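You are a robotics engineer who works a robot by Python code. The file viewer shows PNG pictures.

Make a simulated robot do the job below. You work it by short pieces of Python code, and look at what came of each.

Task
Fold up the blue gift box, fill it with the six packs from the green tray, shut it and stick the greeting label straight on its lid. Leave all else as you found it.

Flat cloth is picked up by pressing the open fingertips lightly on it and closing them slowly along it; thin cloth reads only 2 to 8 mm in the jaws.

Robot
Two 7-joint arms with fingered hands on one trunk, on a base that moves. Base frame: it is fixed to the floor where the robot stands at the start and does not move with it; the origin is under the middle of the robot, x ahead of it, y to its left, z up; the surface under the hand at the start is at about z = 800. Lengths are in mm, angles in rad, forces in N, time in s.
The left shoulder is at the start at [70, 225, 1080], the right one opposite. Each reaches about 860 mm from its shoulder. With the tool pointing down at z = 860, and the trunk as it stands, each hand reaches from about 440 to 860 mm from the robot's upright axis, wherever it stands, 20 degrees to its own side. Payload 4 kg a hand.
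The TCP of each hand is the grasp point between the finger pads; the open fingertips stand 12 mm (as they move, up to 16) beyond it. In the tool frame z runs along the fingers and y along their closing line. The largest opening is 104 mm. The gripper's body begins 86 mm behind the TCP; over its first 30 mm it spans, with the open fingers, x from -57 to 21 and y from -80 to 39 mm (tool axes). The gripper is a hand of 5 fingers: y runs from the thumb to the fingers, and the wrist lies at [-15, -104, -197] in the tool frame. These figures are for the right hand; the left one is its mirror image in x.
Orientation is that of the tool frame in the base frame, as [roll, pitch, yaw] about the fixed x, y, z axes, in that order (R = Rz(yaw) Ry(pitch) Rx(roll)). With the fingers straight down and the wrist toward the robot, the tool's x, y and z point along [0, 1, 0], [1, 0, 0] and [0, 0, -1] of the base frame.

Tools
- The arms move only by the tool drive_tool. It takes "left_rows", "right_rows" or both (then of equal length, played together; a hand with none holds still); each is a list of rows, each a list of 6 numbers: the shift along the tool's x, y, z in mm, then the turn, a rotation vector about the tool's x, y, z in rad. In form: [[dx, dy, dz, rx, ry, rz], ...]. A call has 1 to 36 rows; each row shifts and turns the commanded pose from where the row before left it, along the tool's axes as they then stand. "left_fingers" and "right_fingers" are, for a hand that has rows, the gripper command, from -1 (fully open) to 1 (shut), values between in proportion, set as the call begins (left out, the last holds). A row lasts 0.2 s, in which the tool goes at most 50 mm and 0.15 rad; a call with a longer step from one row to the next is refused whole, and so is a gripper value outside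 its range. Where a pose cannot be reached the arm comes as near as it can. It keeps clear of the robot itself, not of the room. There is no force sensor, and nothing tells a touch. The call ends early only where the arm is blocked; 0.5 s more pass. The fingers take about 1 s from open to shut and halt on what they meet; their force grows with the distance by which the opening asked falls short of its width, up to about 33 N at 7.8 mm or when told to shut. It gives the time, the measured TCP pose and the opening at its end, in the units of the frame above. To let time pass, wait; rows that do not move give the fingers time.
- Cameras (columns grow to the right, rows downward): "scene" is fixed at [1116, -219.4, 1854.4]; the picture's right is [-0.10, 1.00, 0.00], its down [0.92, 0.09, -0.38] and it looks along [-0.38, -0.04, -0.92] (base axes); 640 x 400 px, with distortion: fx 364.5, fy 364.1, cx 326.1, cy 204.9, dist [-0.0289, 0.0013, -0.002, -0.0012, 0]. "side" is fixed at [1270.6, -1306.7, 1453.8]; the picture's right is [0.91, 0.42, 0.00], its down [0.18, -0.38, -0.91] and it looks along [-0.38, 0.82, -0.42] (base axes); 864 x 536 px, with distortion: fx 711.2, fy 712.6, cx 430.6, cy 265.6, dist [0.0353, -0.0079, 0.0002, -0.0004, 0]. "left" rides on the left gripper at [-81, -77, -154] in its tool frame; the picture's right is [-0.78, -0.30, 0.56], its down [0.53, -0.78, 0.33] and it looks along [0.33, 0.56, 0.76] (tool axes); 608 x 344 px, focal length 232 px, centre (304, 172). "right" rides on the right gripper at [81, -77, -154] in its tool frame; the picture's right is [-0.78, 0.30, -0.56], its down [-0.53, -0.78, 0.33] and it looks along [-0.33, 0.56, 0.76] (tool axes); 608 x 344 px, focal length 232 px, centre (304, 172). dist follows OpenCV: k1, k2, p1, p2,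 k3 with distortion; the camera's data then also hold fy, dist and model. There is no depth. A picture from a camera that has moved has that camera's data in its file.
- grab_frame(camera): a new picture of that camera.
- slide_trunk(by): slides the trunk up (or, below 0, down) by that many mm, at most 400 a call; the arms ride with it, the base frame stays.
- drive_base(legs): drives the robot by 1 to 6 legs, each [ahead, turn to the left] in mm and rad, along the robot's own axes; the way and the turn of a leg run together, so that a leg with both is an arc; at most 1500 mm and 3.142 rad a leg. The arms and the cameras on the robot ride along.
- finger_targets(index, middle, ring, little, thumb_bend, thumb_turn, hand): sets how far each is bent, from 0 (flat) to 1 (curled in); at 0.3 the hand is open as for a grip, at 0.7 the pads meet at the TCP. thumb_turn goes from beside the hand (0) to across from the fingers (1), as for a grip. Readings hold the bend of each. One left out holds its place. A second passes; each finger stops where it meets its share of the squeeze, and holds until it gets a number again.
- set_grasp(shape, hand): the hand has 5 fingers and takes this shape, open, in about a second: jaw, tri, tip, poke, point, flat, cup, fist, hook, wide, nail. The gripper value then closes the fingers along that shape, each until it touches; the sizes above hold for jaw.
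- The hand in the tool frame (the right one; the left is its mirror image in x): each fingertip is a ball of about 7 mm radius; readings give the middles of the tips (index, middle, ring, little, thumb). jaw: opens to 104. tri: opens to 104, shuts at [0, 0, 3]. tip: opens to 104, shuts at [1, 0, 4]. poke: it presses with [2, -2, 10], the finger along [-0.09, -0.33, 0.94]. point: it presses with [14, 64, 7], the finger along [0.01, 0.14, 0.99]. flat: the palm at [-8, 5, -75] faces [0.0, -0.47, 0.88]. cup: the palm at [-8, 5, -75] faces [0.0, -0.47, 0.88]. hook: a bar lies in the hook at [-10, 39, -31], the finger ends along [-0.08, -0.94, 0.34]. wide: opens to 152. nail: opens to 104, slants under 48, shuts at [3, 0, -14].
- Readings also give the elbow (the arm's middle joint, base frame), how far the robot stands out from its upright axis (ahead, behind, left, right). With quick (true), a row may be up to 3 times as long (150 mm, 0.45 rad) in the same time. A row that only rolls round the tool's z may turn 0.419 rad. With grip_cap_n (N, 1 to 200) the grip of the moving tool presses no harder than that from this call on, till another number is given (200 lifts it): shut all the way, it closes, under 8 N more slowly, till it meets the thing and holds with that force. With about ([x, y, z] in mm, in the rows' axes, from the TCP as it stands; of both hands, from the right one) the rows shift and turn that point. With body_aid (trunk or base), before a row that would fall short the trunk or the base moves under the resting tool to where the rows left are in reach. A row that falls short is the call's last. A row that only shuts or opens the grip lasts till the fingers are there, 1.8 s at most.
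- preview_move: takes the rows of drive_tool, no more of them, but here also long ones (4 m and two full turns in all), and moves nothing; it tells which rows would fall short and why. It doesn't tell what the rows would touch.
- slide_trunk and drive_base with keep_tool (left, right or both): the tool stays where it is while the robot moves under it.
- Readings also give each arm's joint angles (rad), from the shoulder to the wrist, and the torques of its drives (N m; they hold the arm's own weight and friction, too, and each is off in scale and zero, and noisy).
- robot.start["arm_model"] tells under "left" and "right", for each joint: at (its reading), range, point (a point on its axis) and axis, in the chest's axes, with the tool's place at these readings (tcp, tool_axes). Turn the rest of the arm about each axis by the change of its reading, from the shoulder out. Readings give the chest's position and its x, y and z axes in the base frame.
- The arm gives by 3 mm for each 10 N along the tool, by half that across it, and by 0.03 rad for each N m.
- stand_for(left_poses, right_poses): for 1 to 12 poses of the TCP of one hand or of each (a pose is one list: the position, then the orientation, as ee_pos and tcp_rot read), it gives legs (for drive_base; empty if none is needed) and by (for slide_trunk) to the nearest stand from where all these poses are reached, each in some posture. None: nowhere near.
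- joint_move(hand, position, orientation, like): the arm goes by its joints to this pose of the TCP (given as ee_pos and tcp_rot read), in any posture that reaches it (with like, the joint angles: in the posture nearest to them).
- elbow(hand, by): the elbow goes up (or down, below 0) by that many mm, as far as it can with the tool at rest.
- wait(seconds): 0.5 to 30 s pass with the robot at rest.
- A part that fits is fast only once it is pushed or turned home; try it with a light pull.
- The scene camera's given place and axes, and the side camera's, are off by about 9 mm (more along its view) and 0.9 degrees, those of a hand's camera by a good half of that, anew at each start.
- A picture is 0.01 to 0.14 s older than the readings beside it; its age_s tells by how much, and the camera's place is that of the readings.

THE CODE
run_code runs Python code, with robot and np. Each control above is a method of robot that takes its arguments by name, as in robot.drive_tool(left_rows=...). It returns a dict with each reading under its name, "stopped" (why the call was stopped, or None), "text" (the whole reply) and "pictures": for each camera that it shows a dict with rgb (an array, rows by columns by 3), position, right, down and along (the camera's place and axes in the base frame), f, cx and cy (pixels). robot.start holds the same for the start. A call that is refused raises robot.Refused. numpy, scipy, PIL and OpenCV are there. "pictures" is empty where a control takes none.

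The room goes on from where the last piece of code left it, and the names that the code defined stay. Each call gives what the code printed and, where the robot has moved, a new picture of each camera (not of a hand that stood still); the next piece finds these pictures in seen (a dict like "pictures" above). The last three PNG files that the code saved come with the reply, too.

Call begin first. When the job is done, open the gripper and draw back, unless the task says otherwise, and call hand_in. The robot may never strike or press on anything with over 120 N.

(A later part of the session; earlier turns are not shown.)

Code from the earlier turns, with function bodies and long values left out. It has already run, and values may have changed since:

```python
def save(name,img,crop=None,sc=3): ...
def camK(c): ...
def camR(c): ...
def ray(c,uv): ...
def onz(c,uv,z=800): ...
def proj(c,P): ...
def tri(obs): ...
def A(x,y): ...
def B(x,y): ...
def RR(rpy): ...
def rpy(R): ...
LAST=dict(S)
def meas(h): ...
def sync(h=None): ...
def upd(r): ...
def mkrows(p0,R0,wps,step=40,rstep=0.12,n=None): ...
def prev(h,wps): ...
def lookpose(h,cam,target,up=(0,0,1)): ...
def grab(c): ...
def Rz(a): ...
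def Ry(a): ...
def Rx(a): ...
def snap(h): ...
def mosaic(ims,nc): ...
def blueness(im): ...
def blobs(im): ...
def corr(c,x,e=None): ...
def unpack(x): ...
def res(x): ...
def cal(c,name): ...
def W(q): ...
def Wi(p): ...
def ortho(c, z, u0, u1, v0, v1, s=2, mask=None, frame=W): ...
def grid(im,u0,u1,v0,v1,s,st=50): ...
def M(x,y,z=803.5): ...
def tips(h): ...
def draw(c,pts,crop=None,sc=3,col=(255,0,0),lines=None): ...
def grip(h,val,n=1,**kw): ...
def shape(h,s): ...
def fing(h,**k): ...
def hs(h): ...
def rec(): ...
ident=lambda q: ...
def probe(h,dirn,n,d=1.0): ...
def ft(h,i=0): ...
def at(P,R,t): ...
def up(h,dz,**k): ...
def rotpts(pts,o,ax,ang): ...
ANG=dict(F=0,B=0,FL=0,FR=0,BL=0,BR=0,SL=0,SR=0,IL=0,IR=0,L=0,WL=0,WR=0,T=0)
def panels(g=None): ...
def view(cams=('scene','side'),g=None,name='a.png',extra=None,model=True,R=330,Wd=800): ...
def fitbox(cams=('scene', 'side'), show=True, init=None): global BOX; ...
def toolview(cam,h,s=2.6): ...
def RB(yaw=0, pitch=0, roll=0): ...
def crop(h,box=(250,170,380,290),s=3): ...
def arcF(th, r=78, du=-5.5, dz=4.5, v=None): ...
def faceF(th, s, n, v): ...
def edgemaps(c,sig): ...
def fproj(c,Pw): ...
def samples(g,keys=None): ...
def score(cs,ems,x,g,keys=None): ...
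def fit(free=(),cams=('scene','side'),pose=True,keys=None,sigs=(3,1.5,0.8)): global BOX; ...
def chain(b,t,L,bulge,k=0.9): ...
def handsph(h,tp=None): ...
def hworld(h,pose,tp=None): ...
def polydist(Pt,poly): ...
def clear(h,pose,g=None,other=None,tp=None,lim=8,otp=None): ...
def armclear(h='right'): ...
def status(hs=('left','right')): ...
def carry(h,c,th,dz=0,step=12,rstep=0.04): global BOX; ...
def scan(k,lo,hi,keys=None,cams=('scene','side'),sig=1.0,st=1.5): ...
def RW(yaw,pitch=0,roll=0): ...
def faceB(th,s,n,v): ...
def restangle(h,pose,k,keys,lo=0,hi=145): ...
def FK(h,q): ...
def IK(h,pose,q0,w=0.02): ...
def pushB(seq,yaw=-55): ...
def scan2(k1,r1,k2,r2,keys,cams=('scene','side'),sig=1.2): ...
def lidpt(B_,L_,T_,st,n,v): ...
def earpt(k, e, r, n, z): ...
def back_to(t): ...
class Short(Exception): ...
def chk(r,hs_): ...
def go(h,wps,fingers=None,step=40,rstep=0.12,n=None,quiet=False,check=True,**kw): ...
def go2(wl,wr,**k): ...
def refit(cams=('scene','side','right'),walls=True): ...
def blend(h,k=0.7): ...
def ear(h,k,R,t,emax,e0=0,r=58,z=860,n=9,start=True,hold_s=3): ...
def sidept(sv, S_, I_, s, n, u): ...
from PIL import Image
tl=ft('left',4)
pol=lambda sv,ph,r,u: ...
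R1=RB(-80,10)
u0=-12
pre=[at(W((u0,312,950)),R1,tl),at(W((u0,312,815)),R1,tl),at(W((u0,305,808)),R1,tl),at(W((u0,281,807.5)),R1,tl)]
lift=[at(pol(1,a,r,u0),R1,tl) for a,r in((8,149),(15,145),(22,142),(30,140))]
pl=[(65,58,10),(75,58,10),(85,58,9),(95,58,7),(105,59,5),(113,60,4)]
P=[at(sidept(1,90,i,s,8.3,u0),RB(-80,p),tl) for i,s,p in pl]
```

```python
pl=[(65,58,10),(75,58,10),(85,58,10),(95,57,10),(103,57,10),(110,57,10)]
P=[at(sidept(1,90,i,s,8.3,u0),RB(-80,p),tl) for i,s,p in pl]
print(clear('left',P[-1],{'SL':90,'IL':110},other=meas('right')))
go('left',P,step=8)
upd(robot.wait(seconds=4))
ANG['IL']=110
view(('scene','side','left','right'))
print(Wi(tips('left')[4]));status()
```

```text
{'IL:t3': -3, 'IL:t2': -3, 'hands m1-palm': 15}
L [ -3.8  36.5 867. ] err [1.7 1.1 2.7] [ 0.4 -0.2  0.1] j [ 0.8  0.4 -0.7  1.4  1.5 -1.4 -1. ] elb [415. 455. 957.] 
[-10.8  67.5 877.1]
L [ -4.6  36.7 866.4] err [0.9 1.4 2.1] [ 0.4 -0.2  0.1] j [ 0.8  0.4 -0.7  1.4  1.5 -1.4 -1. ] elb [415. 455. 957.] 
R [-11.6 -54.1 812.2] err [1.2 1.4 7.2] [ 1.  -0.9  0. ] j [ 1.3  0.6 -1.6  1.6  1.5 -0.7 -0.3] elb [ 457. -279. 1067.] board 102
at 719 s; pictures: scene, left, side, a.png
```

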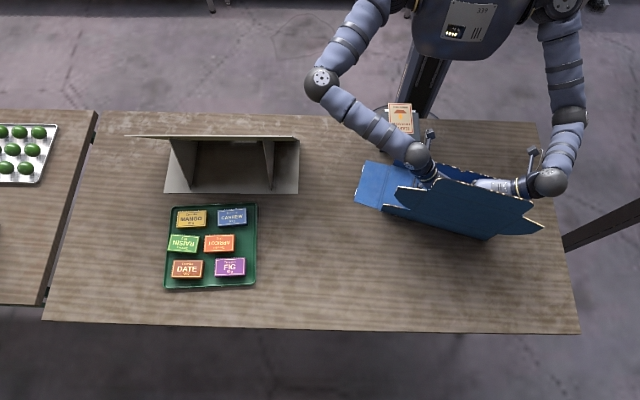

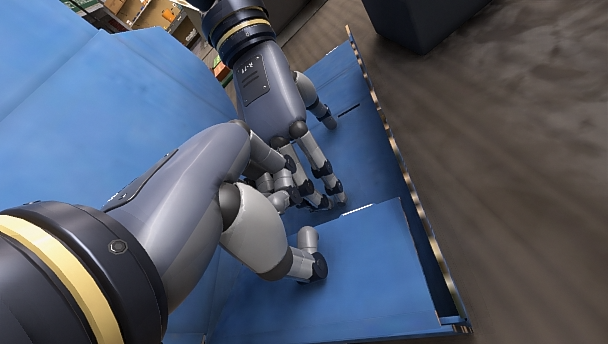

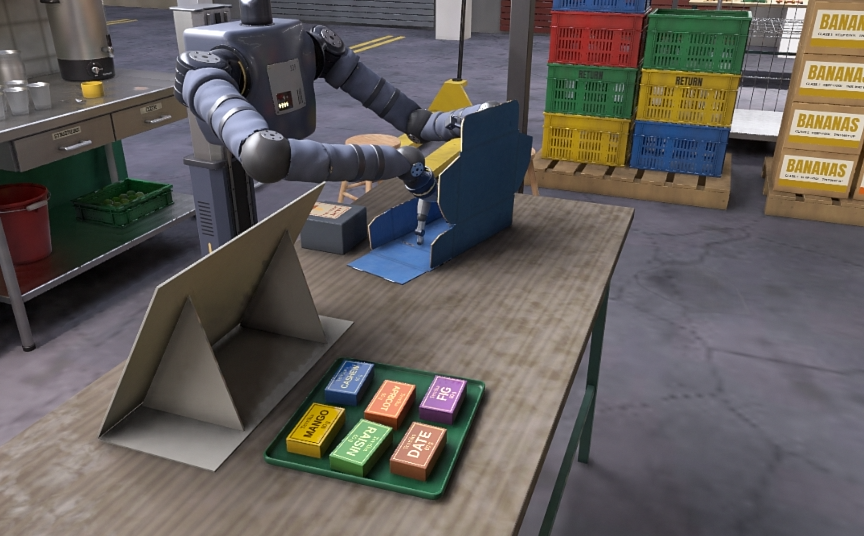

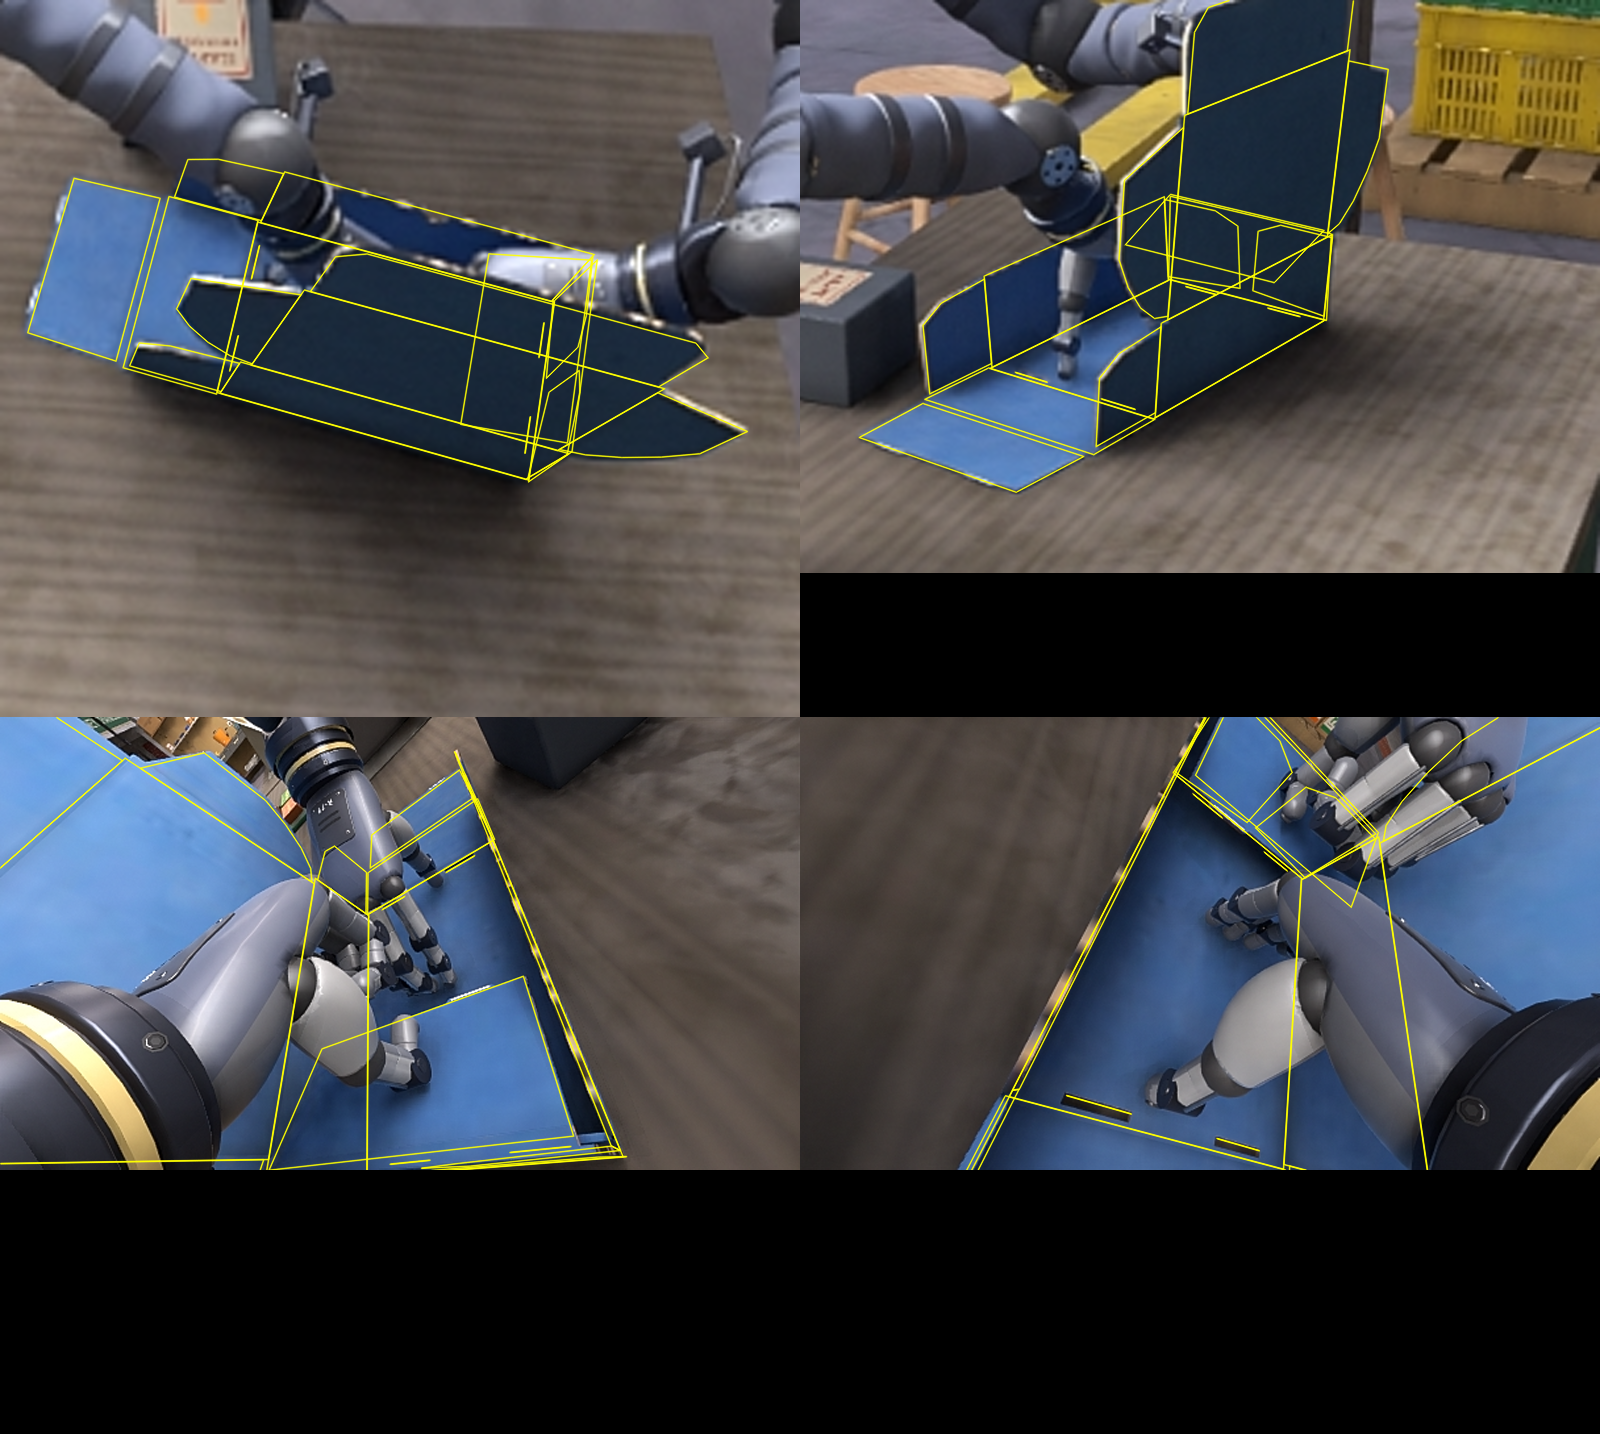

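```python
P=[at(sidept(1,s,i,56,8.3,u0),R1,tl) for s,i in [(90,100),(88,88),(82,76),(74,66),(66,56),(58,46),(52,40)]]
go('left',P,step=14)
go('left',[at(W((u0,215,960)),R1,tl)],step=25)
scan2('SL',np.arange(50,90,2.),'IL',np.arange(30,100,2.),['SL','IL'],cams=('scene','left','right'))
view(('scene','side','left','right'))
```

```text
L [ -4.7 155.2 919.7] err [0.8 0.9 1.5] [ 0.1 -0.1  0.1] j [ 0.9  0.6 -0.5  1.3  1.6 -1.6 -1.1] elb [412. 499. 995.] 
L [ -5.5 185.  953. ] err [0.  0.5 2. ] [ 0.2 -0.2  0.1] j [ 1.   0.6 -0.5  1.3  1.7 -1.7 -1.1] elb [ 419.  513. 1017.] 
SL 68.0 IL 82.0 130
at 726 s; pictures: scene, left, side, a.png
```

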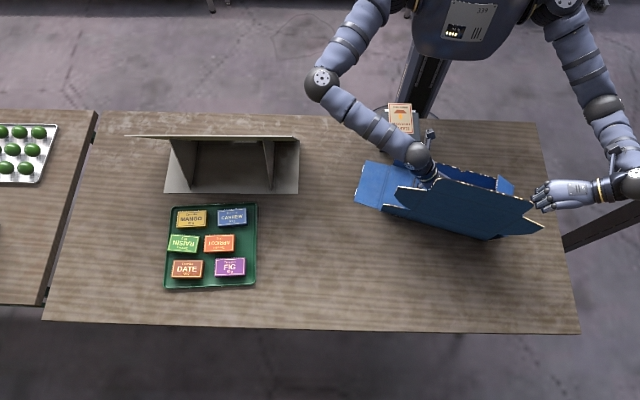

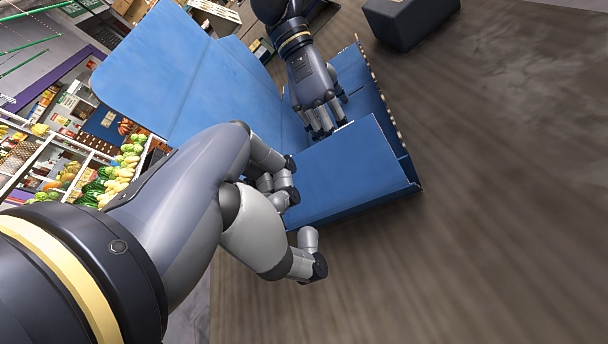

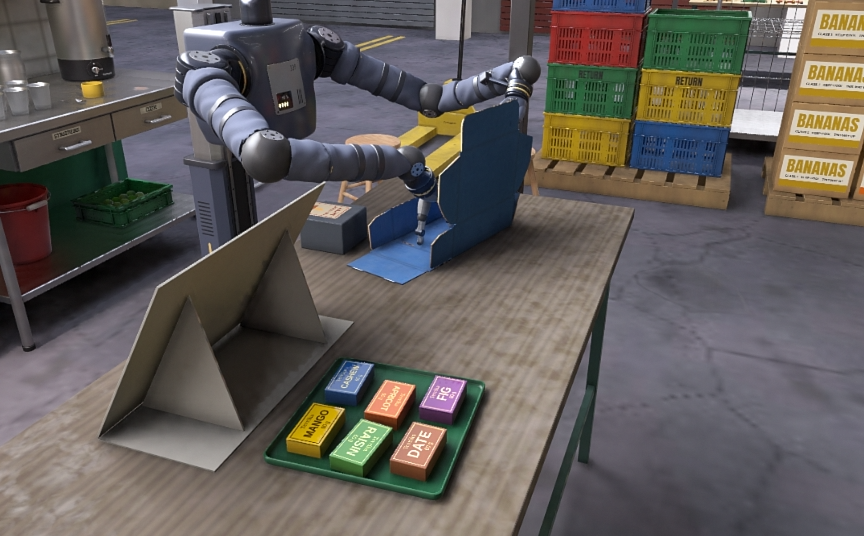

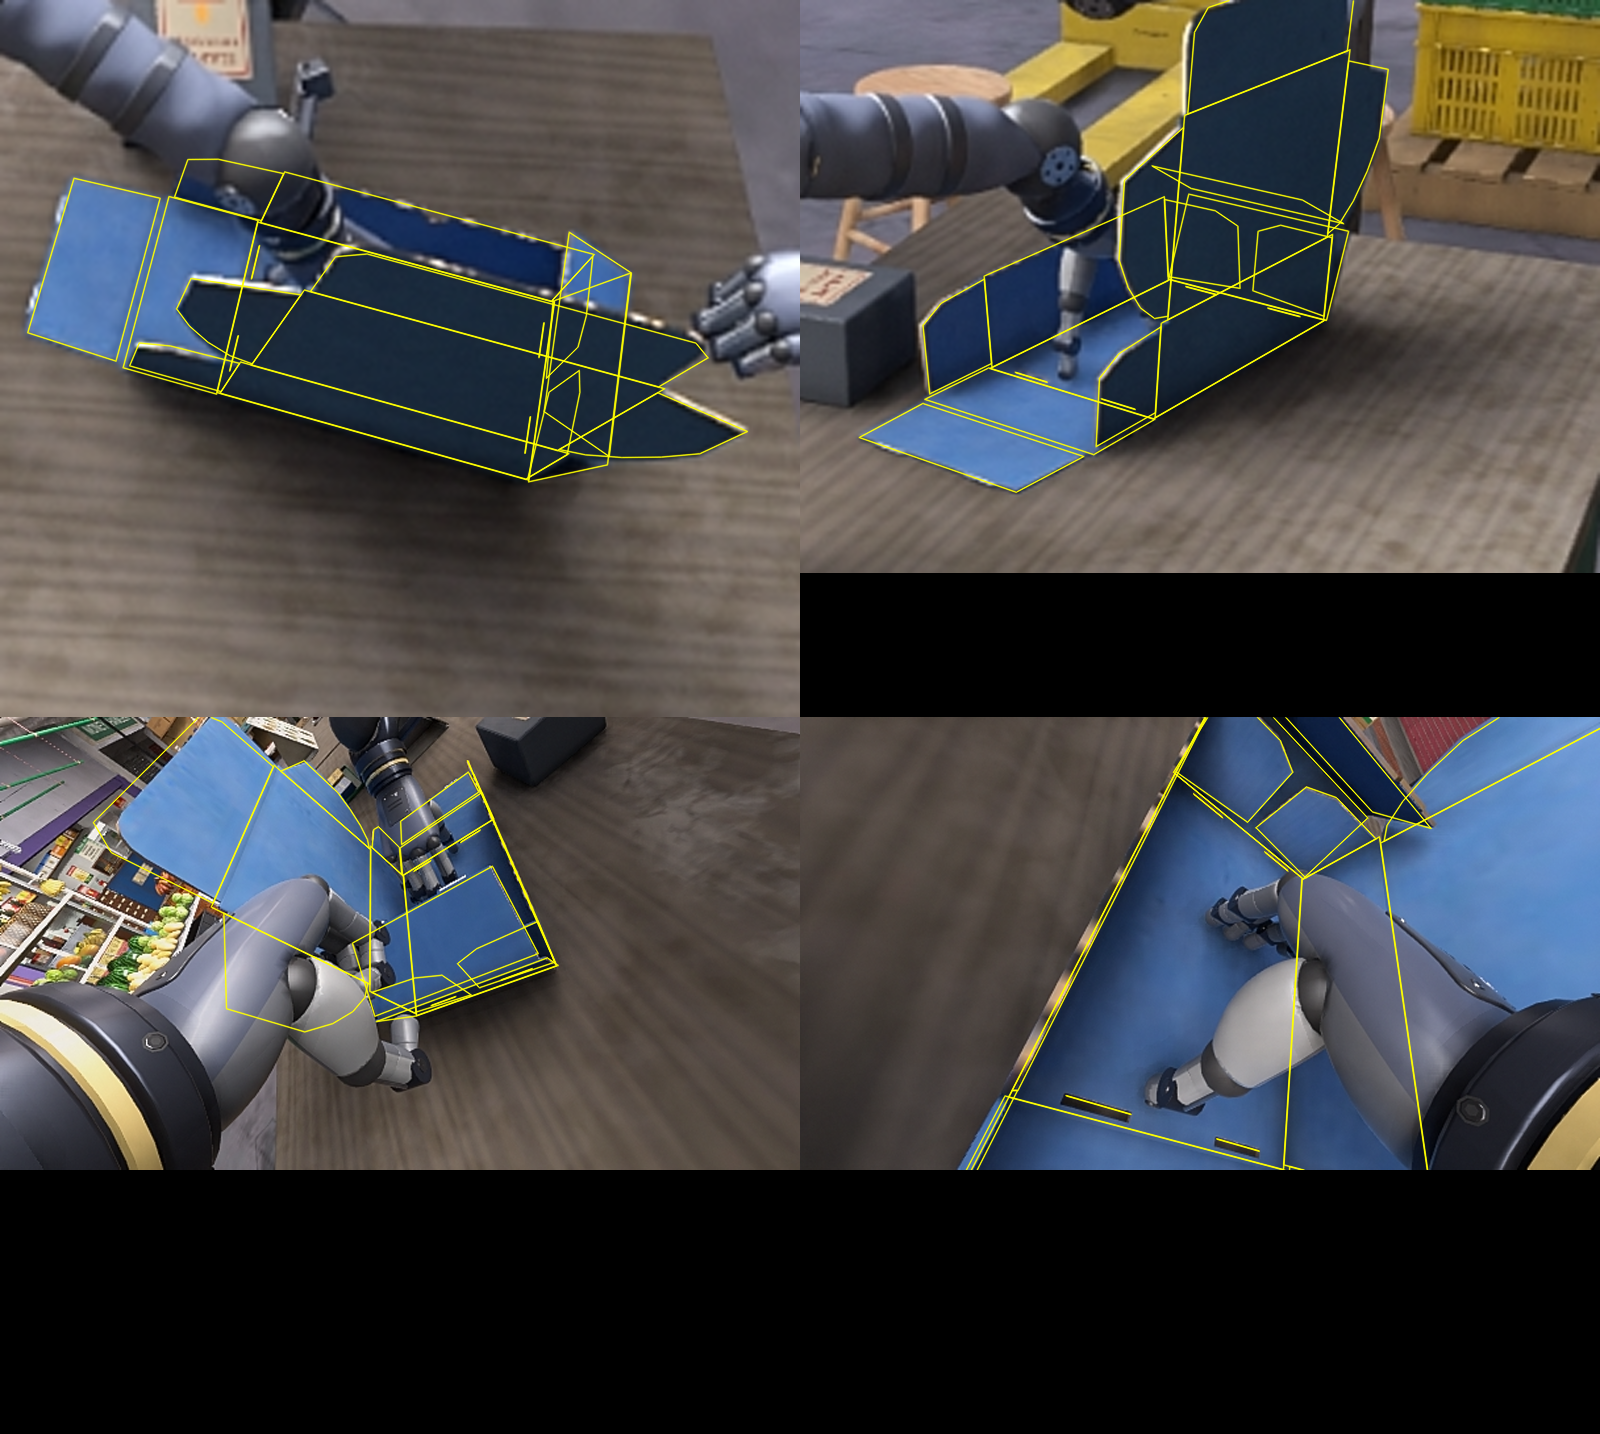

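```python
go('left',[(W((-18,200,975)),RB(-90,10))],quiet=True)
shape('left','jaw')
FT={}
for b in (0.6,0.5,0.4,0.3,0.2,0.1,0.0):
    fing('left',index=b,middle=b,ring=b,little=b,thumb_bend=0.62,thumb_turn=1.0)
    FT[b]=np.array(LAST['left_fingertips']);print(b,FT[b].round().tolist())
status()
```

```text
0.6 [[-8.0, 35.0, 7.0], [10.0, 28.0, 5.0], [27.0, 25.0, 2.0], [44.0, 29.0, -11.0], [1.0, -25.0, 5.0]]
0.5 [[-6.0, 36.0, 5.0], [11.0, 33.0, 5.0], [27.0, 32.0, -1.0], [42.0, 35.0, -13.0], [0.0, -18.0, 3.0]]
0.4 [[-6.0, 46.0, 3.0], [11.0, 45.0, 4.0], [26.0, 46.0, 0.0], [42.0, 43.0, -14.0], [0.0, -18.0, 3.0]]
0.3 [[-6.0, 50.0, 5.0], [11.0, 59.0, 4.0], [28.0, 58.0, 0.0], [43.0, 56.0, -19.0], [0.0, -18.0, 3.0]]
0.2 [[-7.0, 68.0, -1.0], [11.0, 76.0, -0.0], [29.0, 72.0, -5.0], [44.0, 58.0, -20.0], [0.0, -18.0, 3.0]]
0.1 [[-9.0, 82.0, -10.0], [11.0, 92.0, -8.0], [30.0, 87.0, -12.0], [47.0, 62.0, -22.0], [1.0, -19.0, 2.0]]
0.0 [[-10.0, 82.0, -12.0], [11.0, 106.0, -18.0], [32.0, 97.0, -24.0], [49.0, 62.0, -23.0], [-3.0, -19.0, 2.0]]
L [-18.6 200.8 976.2] err [-0.6  0.8  1.2] [0.  0.1 0.2] j [ 1.1  0.6 -0.6  1.2  1.7 -1.9 -1.3] elb [ 430.  511. 1042.] 
R [-11.6 -54.  812. ] err [1.2 1.5 7. ] [ 1.  -0.7 -0. ] j [ 1.3  0.6 -1.6  1.6  1.5 -0.7 -0.3] elb [ 457. -281. 1072.] board 103
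at 739 s; pictures: scene, left, side
```

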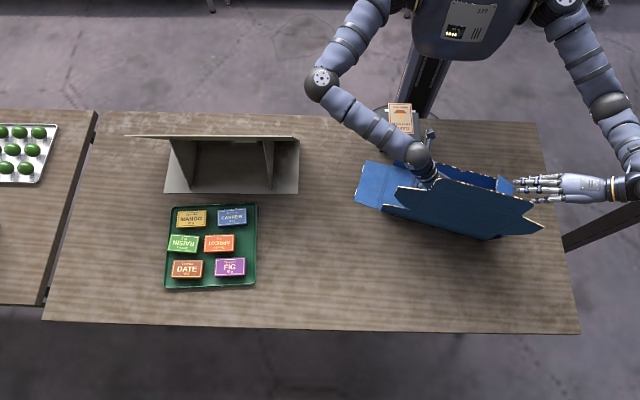

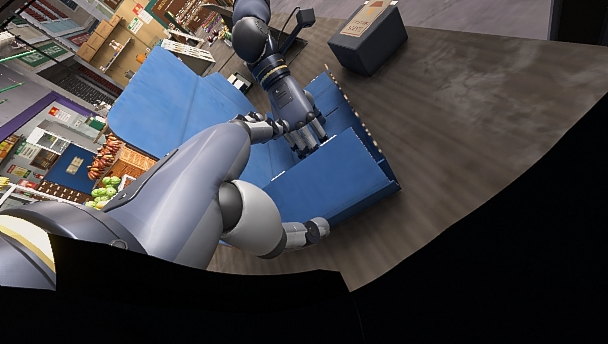

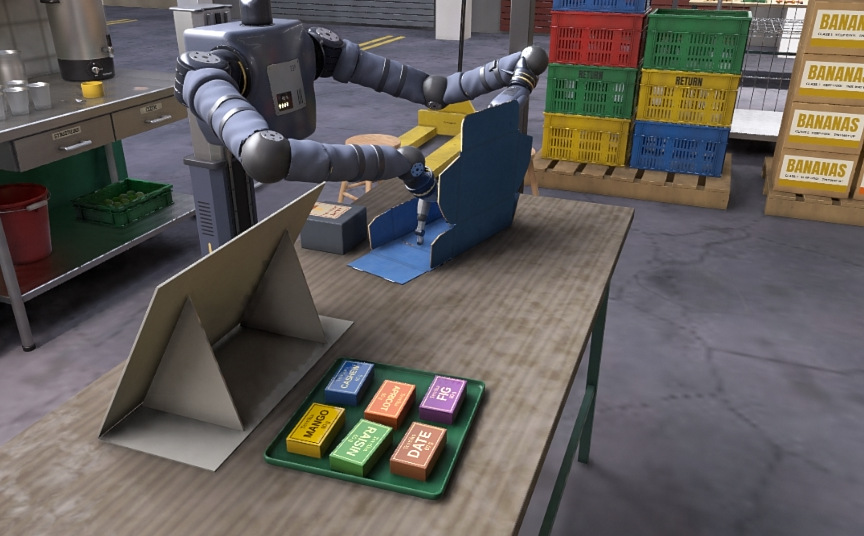

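```python
go('left',[(W((-18,200,965)),RB(-82,10))])
hs('left')
fing('left',index=0.05,middle=0.1,ring=0.05,little=0.0);hs('left')
upd(robot.wait(seconds=1));hs('left')
print(LAST['text'][-600:] if 'text' in LAST else '')
```

```text
L [-18.  200.9 966.6] err [0.  0.9 1.6] [ 0.1 -0.   0.3] j [ 1.   0.7 -0.5  1.3  1.7 -1.7 -1.2] elb [ 418.  524. 1026.] 
left fingers 89.2 [0.11, 0.0, 0.0, 0.17, 0.64, 1.0] [[-10.1, 82.4, -11.5], [10.6, 106.2, -18.4], [32.5, 96.6, -24.5], [48.9, 65.6, -24.6], [-10.2, -20.5, 2.8]]
left fingers 90.3 [0.1, 0.1, 0.05, 0.13, 0.41, 1.0] [[-10.1, 82.4, -11.5], [11.6, 91.8, -7.9], [32.0, 91.5, -18.0], [51.1, 68.0, -27.3], [-11.0, -21.2, 3.4]]
left fingers 91.3 [0.1, 0.1, 0.05, 0.08, 0.41, 1.0] [[-10.1, 82.4, -11.5], [11.6, 91.8, -7.9], [32.0, 91.5, -18.0], [52.0, 70.4, -30.2], [-10.9, -22.4, 2.5]]
e: jaw
right_bend: [0.3, 0.3, 0.3, 0.31, 0.38, 0.97]
right_fingertips: [[6.1, 59.2, 3.2], [-11.5, 58.9, 4.4], [-27.6, 59.9, 0.2], [-43.2, 55.6, -19.7], [1.4, -55.9, 1.2]]
right_joint angles: [1.272, 0.565, -1.616, 1.639, 1.456, -0.728, -0.257]
right_joint torques: [9.43, 1.46, 2.99, 1.07, -0.3, -1.07, -0.16]
right_elbow: [459.3, -282.3, 1069.9]
trunk travel left (down, up): [-651.0, 289.0]
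robot x, y, heading: [111.1, 101.0, 0.001]
stands out: [638.0, 270.0, 498.0, 452.0]
chest position: [109.4, 103.2, 1154.9]
chest axes: [[1.0, -0.0008, 0.0013], [0.0008, 1.0, 0.0001], [-0.0013, -0.0001, 1.0]]
at 744 s; pictures: scene, left, side
```

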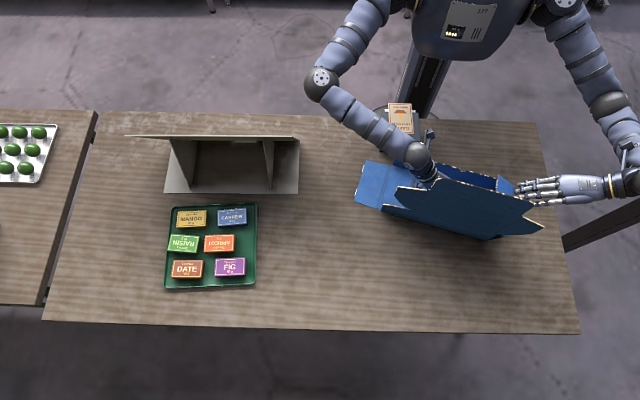

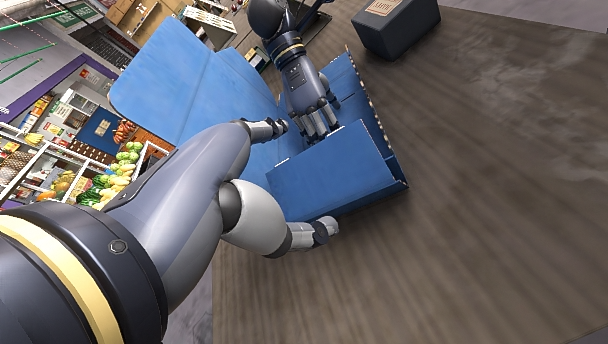

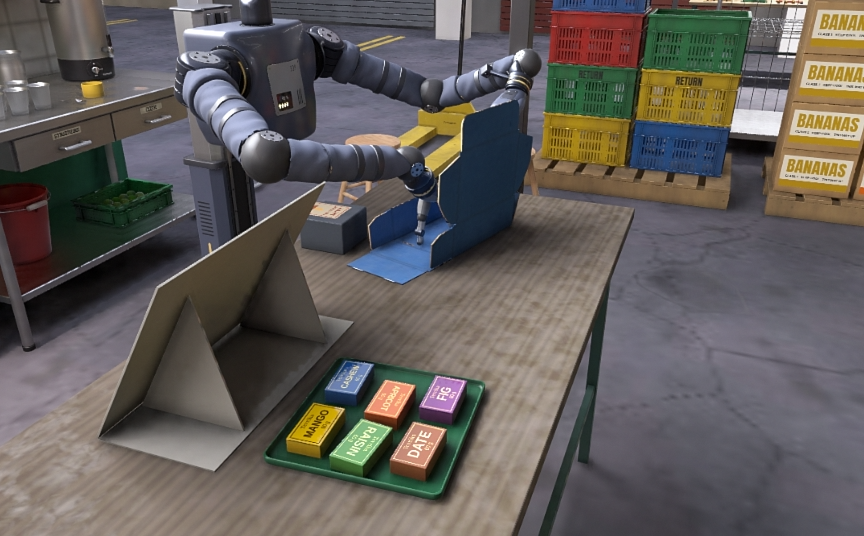

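```python
shape('left','jaw')
gv=lambda o:float(np.clip(1-o/52,-1,1))
grip('left',gv(62),n=3,grip_cap_n=15);hs('left')
def rp(sv,T,o,p,u=-12,yaw=86):
    d=(o+14)/2;R=RB(-sv*yaw,p)
    return at(W((u,sv*T[0],T[1])),R,np.array([0,-d,3.]))
seq=[((173,900),62,25,68,82),((173,862),62,25,76,98),((155,862),62,25,80,95),((137.5,862),62,25,89,91)]
for T,o,p,s,i in seq:
    ps=rp(1,T,o,p);print(T,Wi(ps[0]).round(),clear('left',ps,{'SL':s,'IL':i},other=meas('right')))
prev('left',[rp(1,T,o,p) for T,o,p,s,i in seq]+[rp(1,(137.5,860),56,11),rp(1,(137.5,832),20,0)])
```

```text
left jaw 62.3 [0.46, 0.46, 0.46, 0.46, 0.46, 0.99] [[-5.8, 38.5, 3.5], [11.0, 37.9, 4.2], [27.7, 38.5, 1.1], [43.0, 39.9, -11.5], [-0.6, -39.2, 2.7]]
(173, 900) [-10. 140. 919.] {'hands r3-l1': 104}
(173, 862) [-10. 140. 881.] {'IL:m3': -4, 'IL:i3': -3, 'IL:r3': -1, 'hands r3-l1': 90}
(155, 862) [-10. 122. 881.] {'IL:m3': -5, 'IL:i3': -4, 'IL:r3': -2, 'hands r3-l1': 73}
(137.5, 862) [-10. 104. 881.] {'FL:t3': 4, 'SL:t3': 1, 'SL:t2': 5, 'IL:m3': -1, 'IL:i3': 0, 'IL:r3': 2, 'hands r3-l1': 57}
every row is in reach
left fingertips at the last pose, as now bent (base frame): [[655.0, 222.0, 833.0], [672.0, 219.0, 833.0], [688.0, 216.0, 836.0], [703.0, 213.0, 849.0], [671.0, 297.0, 834.0]]
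at 749 s; pictures: scene, left, side
```

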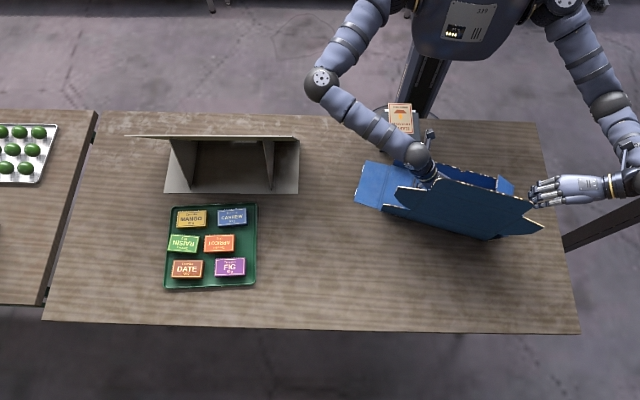

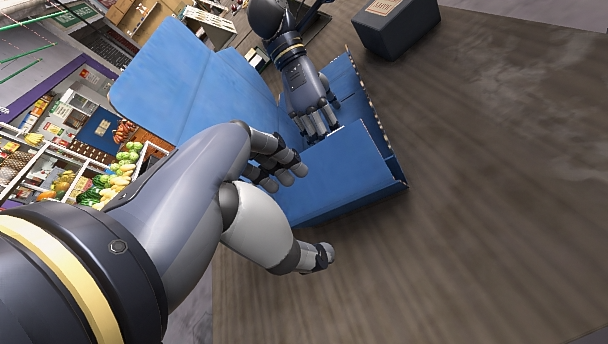

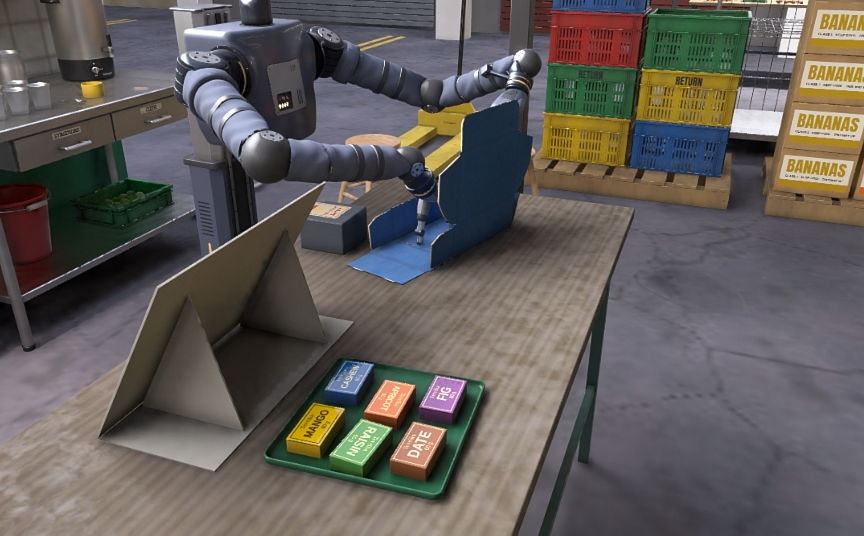

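```python
go('left',[rp(1,(200,930),62,25),rp(1,(172,905),62,25)],quiet=True)
go('left',[rp(1,(168,866),62,25),rp(1,(152,863),62,25),rp(1,(137,862),62,25)],step=8)
go('left',[rp(1,(137,860),57,12)],fingers=gv(57),step=8,rstep=0.05,quiet=True)
go('left',[rp(1,(137,855),52,6)],fingers=gv(52),step=8,rstep=0.05,quiet=True)
go('left',[rp(1,(137,851),47,2)],fingers=gv(47),step=8,rstep=0.05)
print(Wi(tips('left')).round())
ANG['SL']=90;ANG['IL']=132
view(('scene','side','left','right'))
```

```text
L [-10.2 105.5 882.9] err [-0.5  1.6  2.1] [-0.  -0.2 -0.1] j [ 0.8  0.5 -0.5  1.2  1.8 -1.6 -1.3] elb [406. 481. 966.] 
L [ -8.9 107.5 857.1] err [1.  0.8 2. ] [-0.1 -0.1  0.1] j [ 0.9  0.5 -0.7  1.4  1.5 -1.6 -1.1] elb [419. 477. 981.] 
[[-13.  79. 856.]
 [  5.  77. 855.]
 [ 20.  82. 859.]
 [ 36.  83. 871.]
 [-11. 134. 853.]]
at 758 s; pictures: scene, left, side, a.png
```

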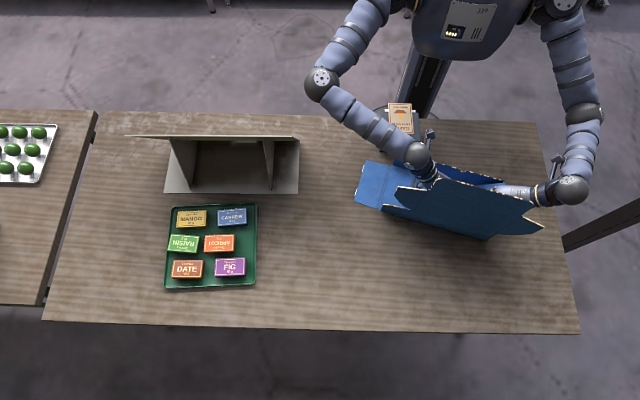

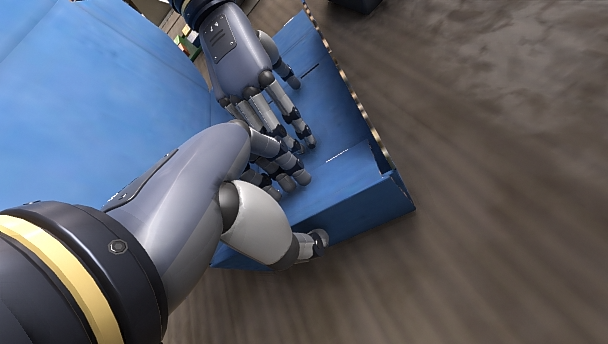

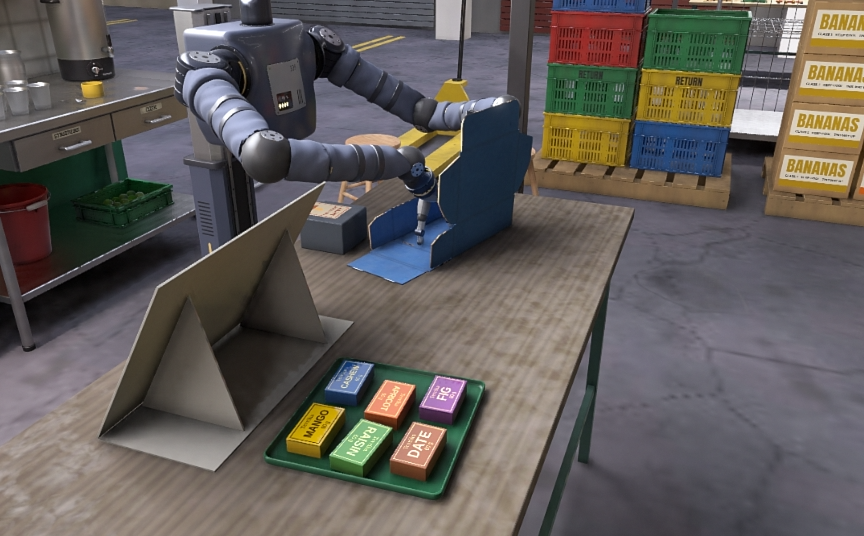

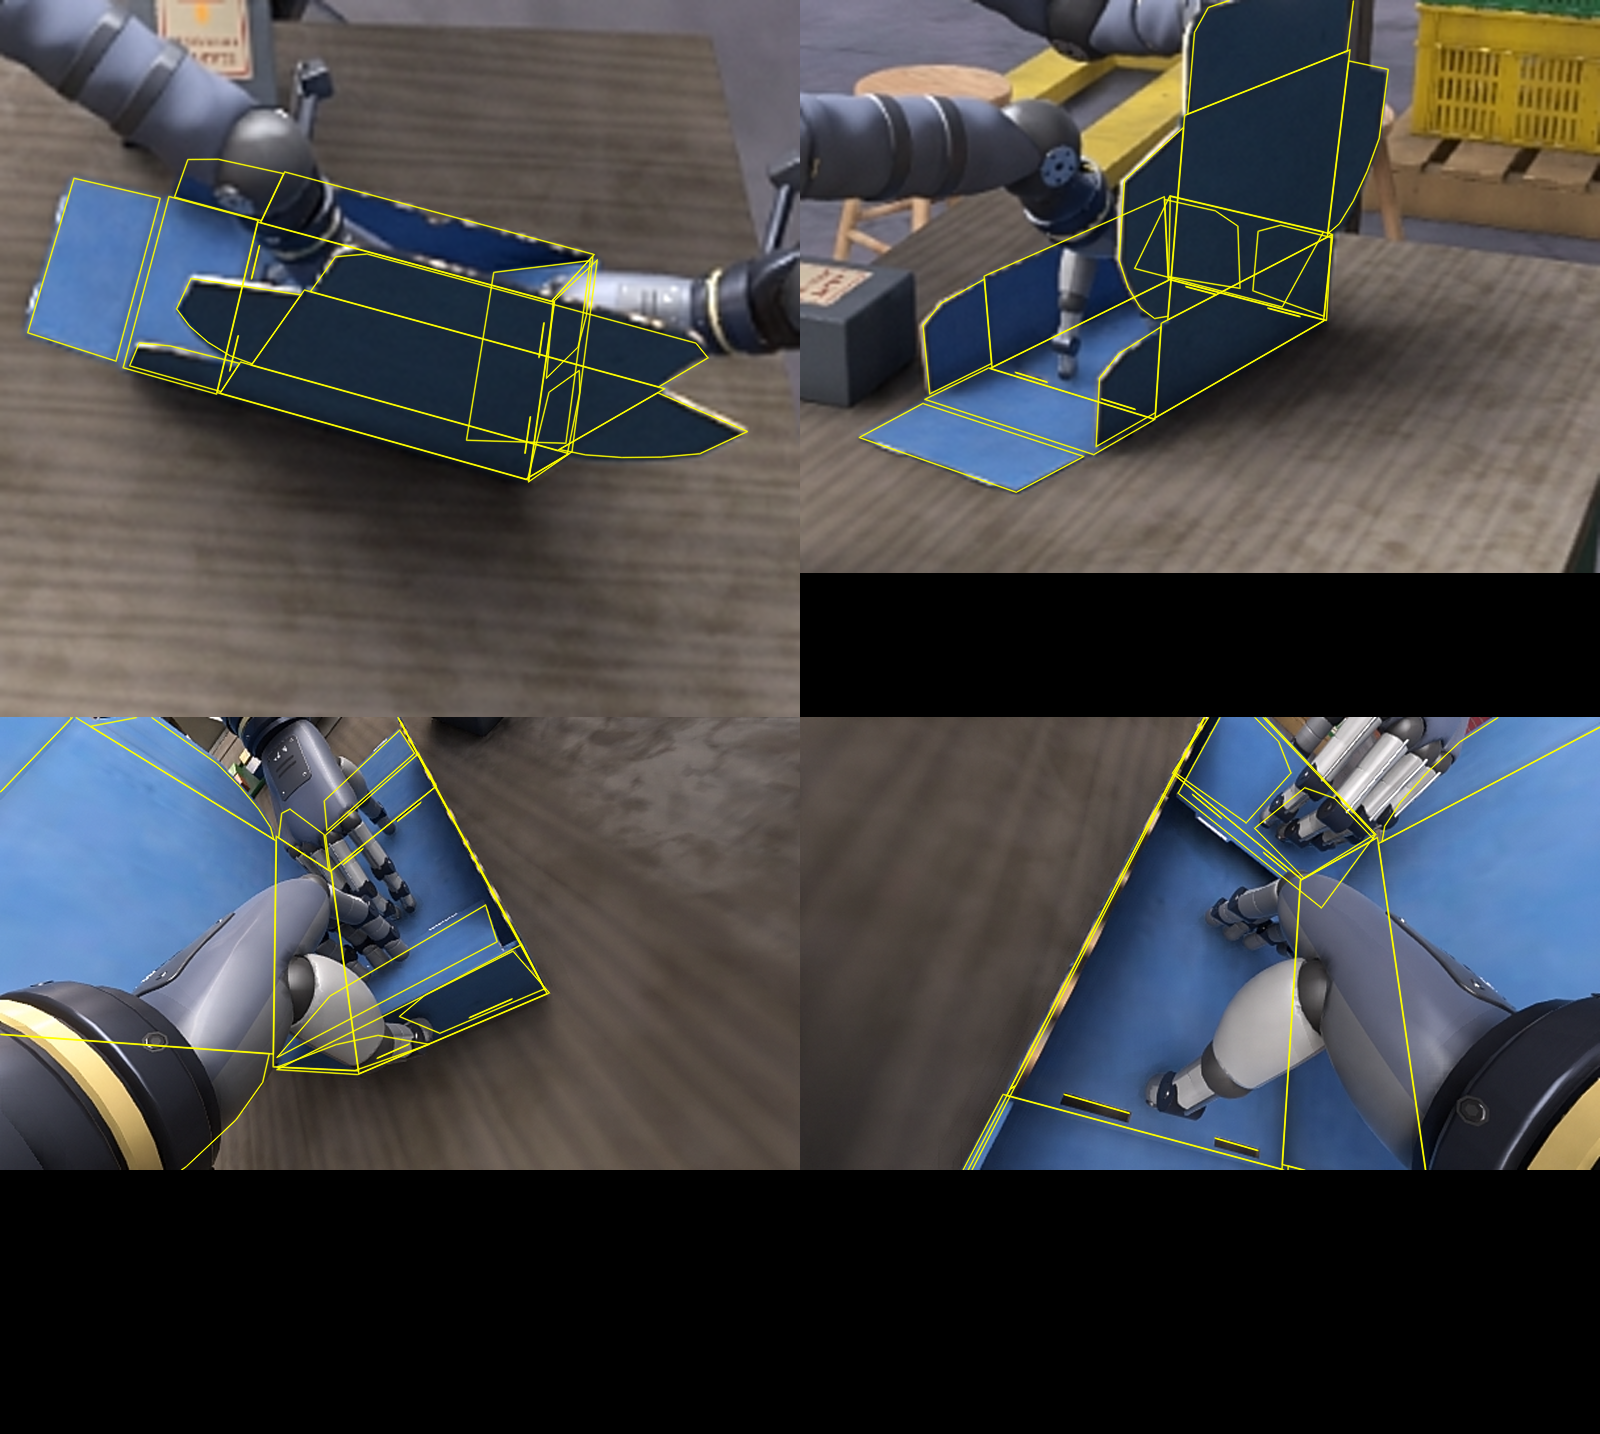

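```python
go('left',[rp(1,(138.5,846),42,0)],fingers=gv(42),step=5,rstep=0.05,quiet=True)
go('left',[rp(1,(138.5,840),35,0)],fingers=gv(35),step=5,rstep=0.05,quiet=True)
go('left',[rp(1,(138.5,835),28,0)],fingers=gv(28),step=5,rstep=0.05)
print(Wi(tips('left')).round());hs('left')
ANG['IL']=160;ANG['F']=88
view(('scene','side','left','right'))
c=cal(grab('right'),'right');Image.fromarray(draw(c,None,(250,0,460,180),6)).save('b.png')
```

```text
L [ -9.5 117.5 841.6] err [ 1.  -0.   3.6] [ 0.1 -0.1  0.3] j [ 0.9  0.5 -0.7  1.3  1.5 -1.6 -1.2] elb [419. 480. 980.] 
[[-14.  98. 837.]
 [  3.  98. 839.]
 [ 19.  93. 843.]
 [ 35. 102. 853.]
 [-10. 133. 840.]]
left jaw 27.0 [0.61, 0.6, 0.56, 0.63, 0.61, 1.0] [[-5.9, 19.3, 4.4], [11.0, 20.4, 2.9], [26.8, 26.5, -0.9], [43.2, 19.2, -11.7], [0.5, -15.4, 1.2]]
at 764 s; pictures: scene, left, side, a.png, b.png
```

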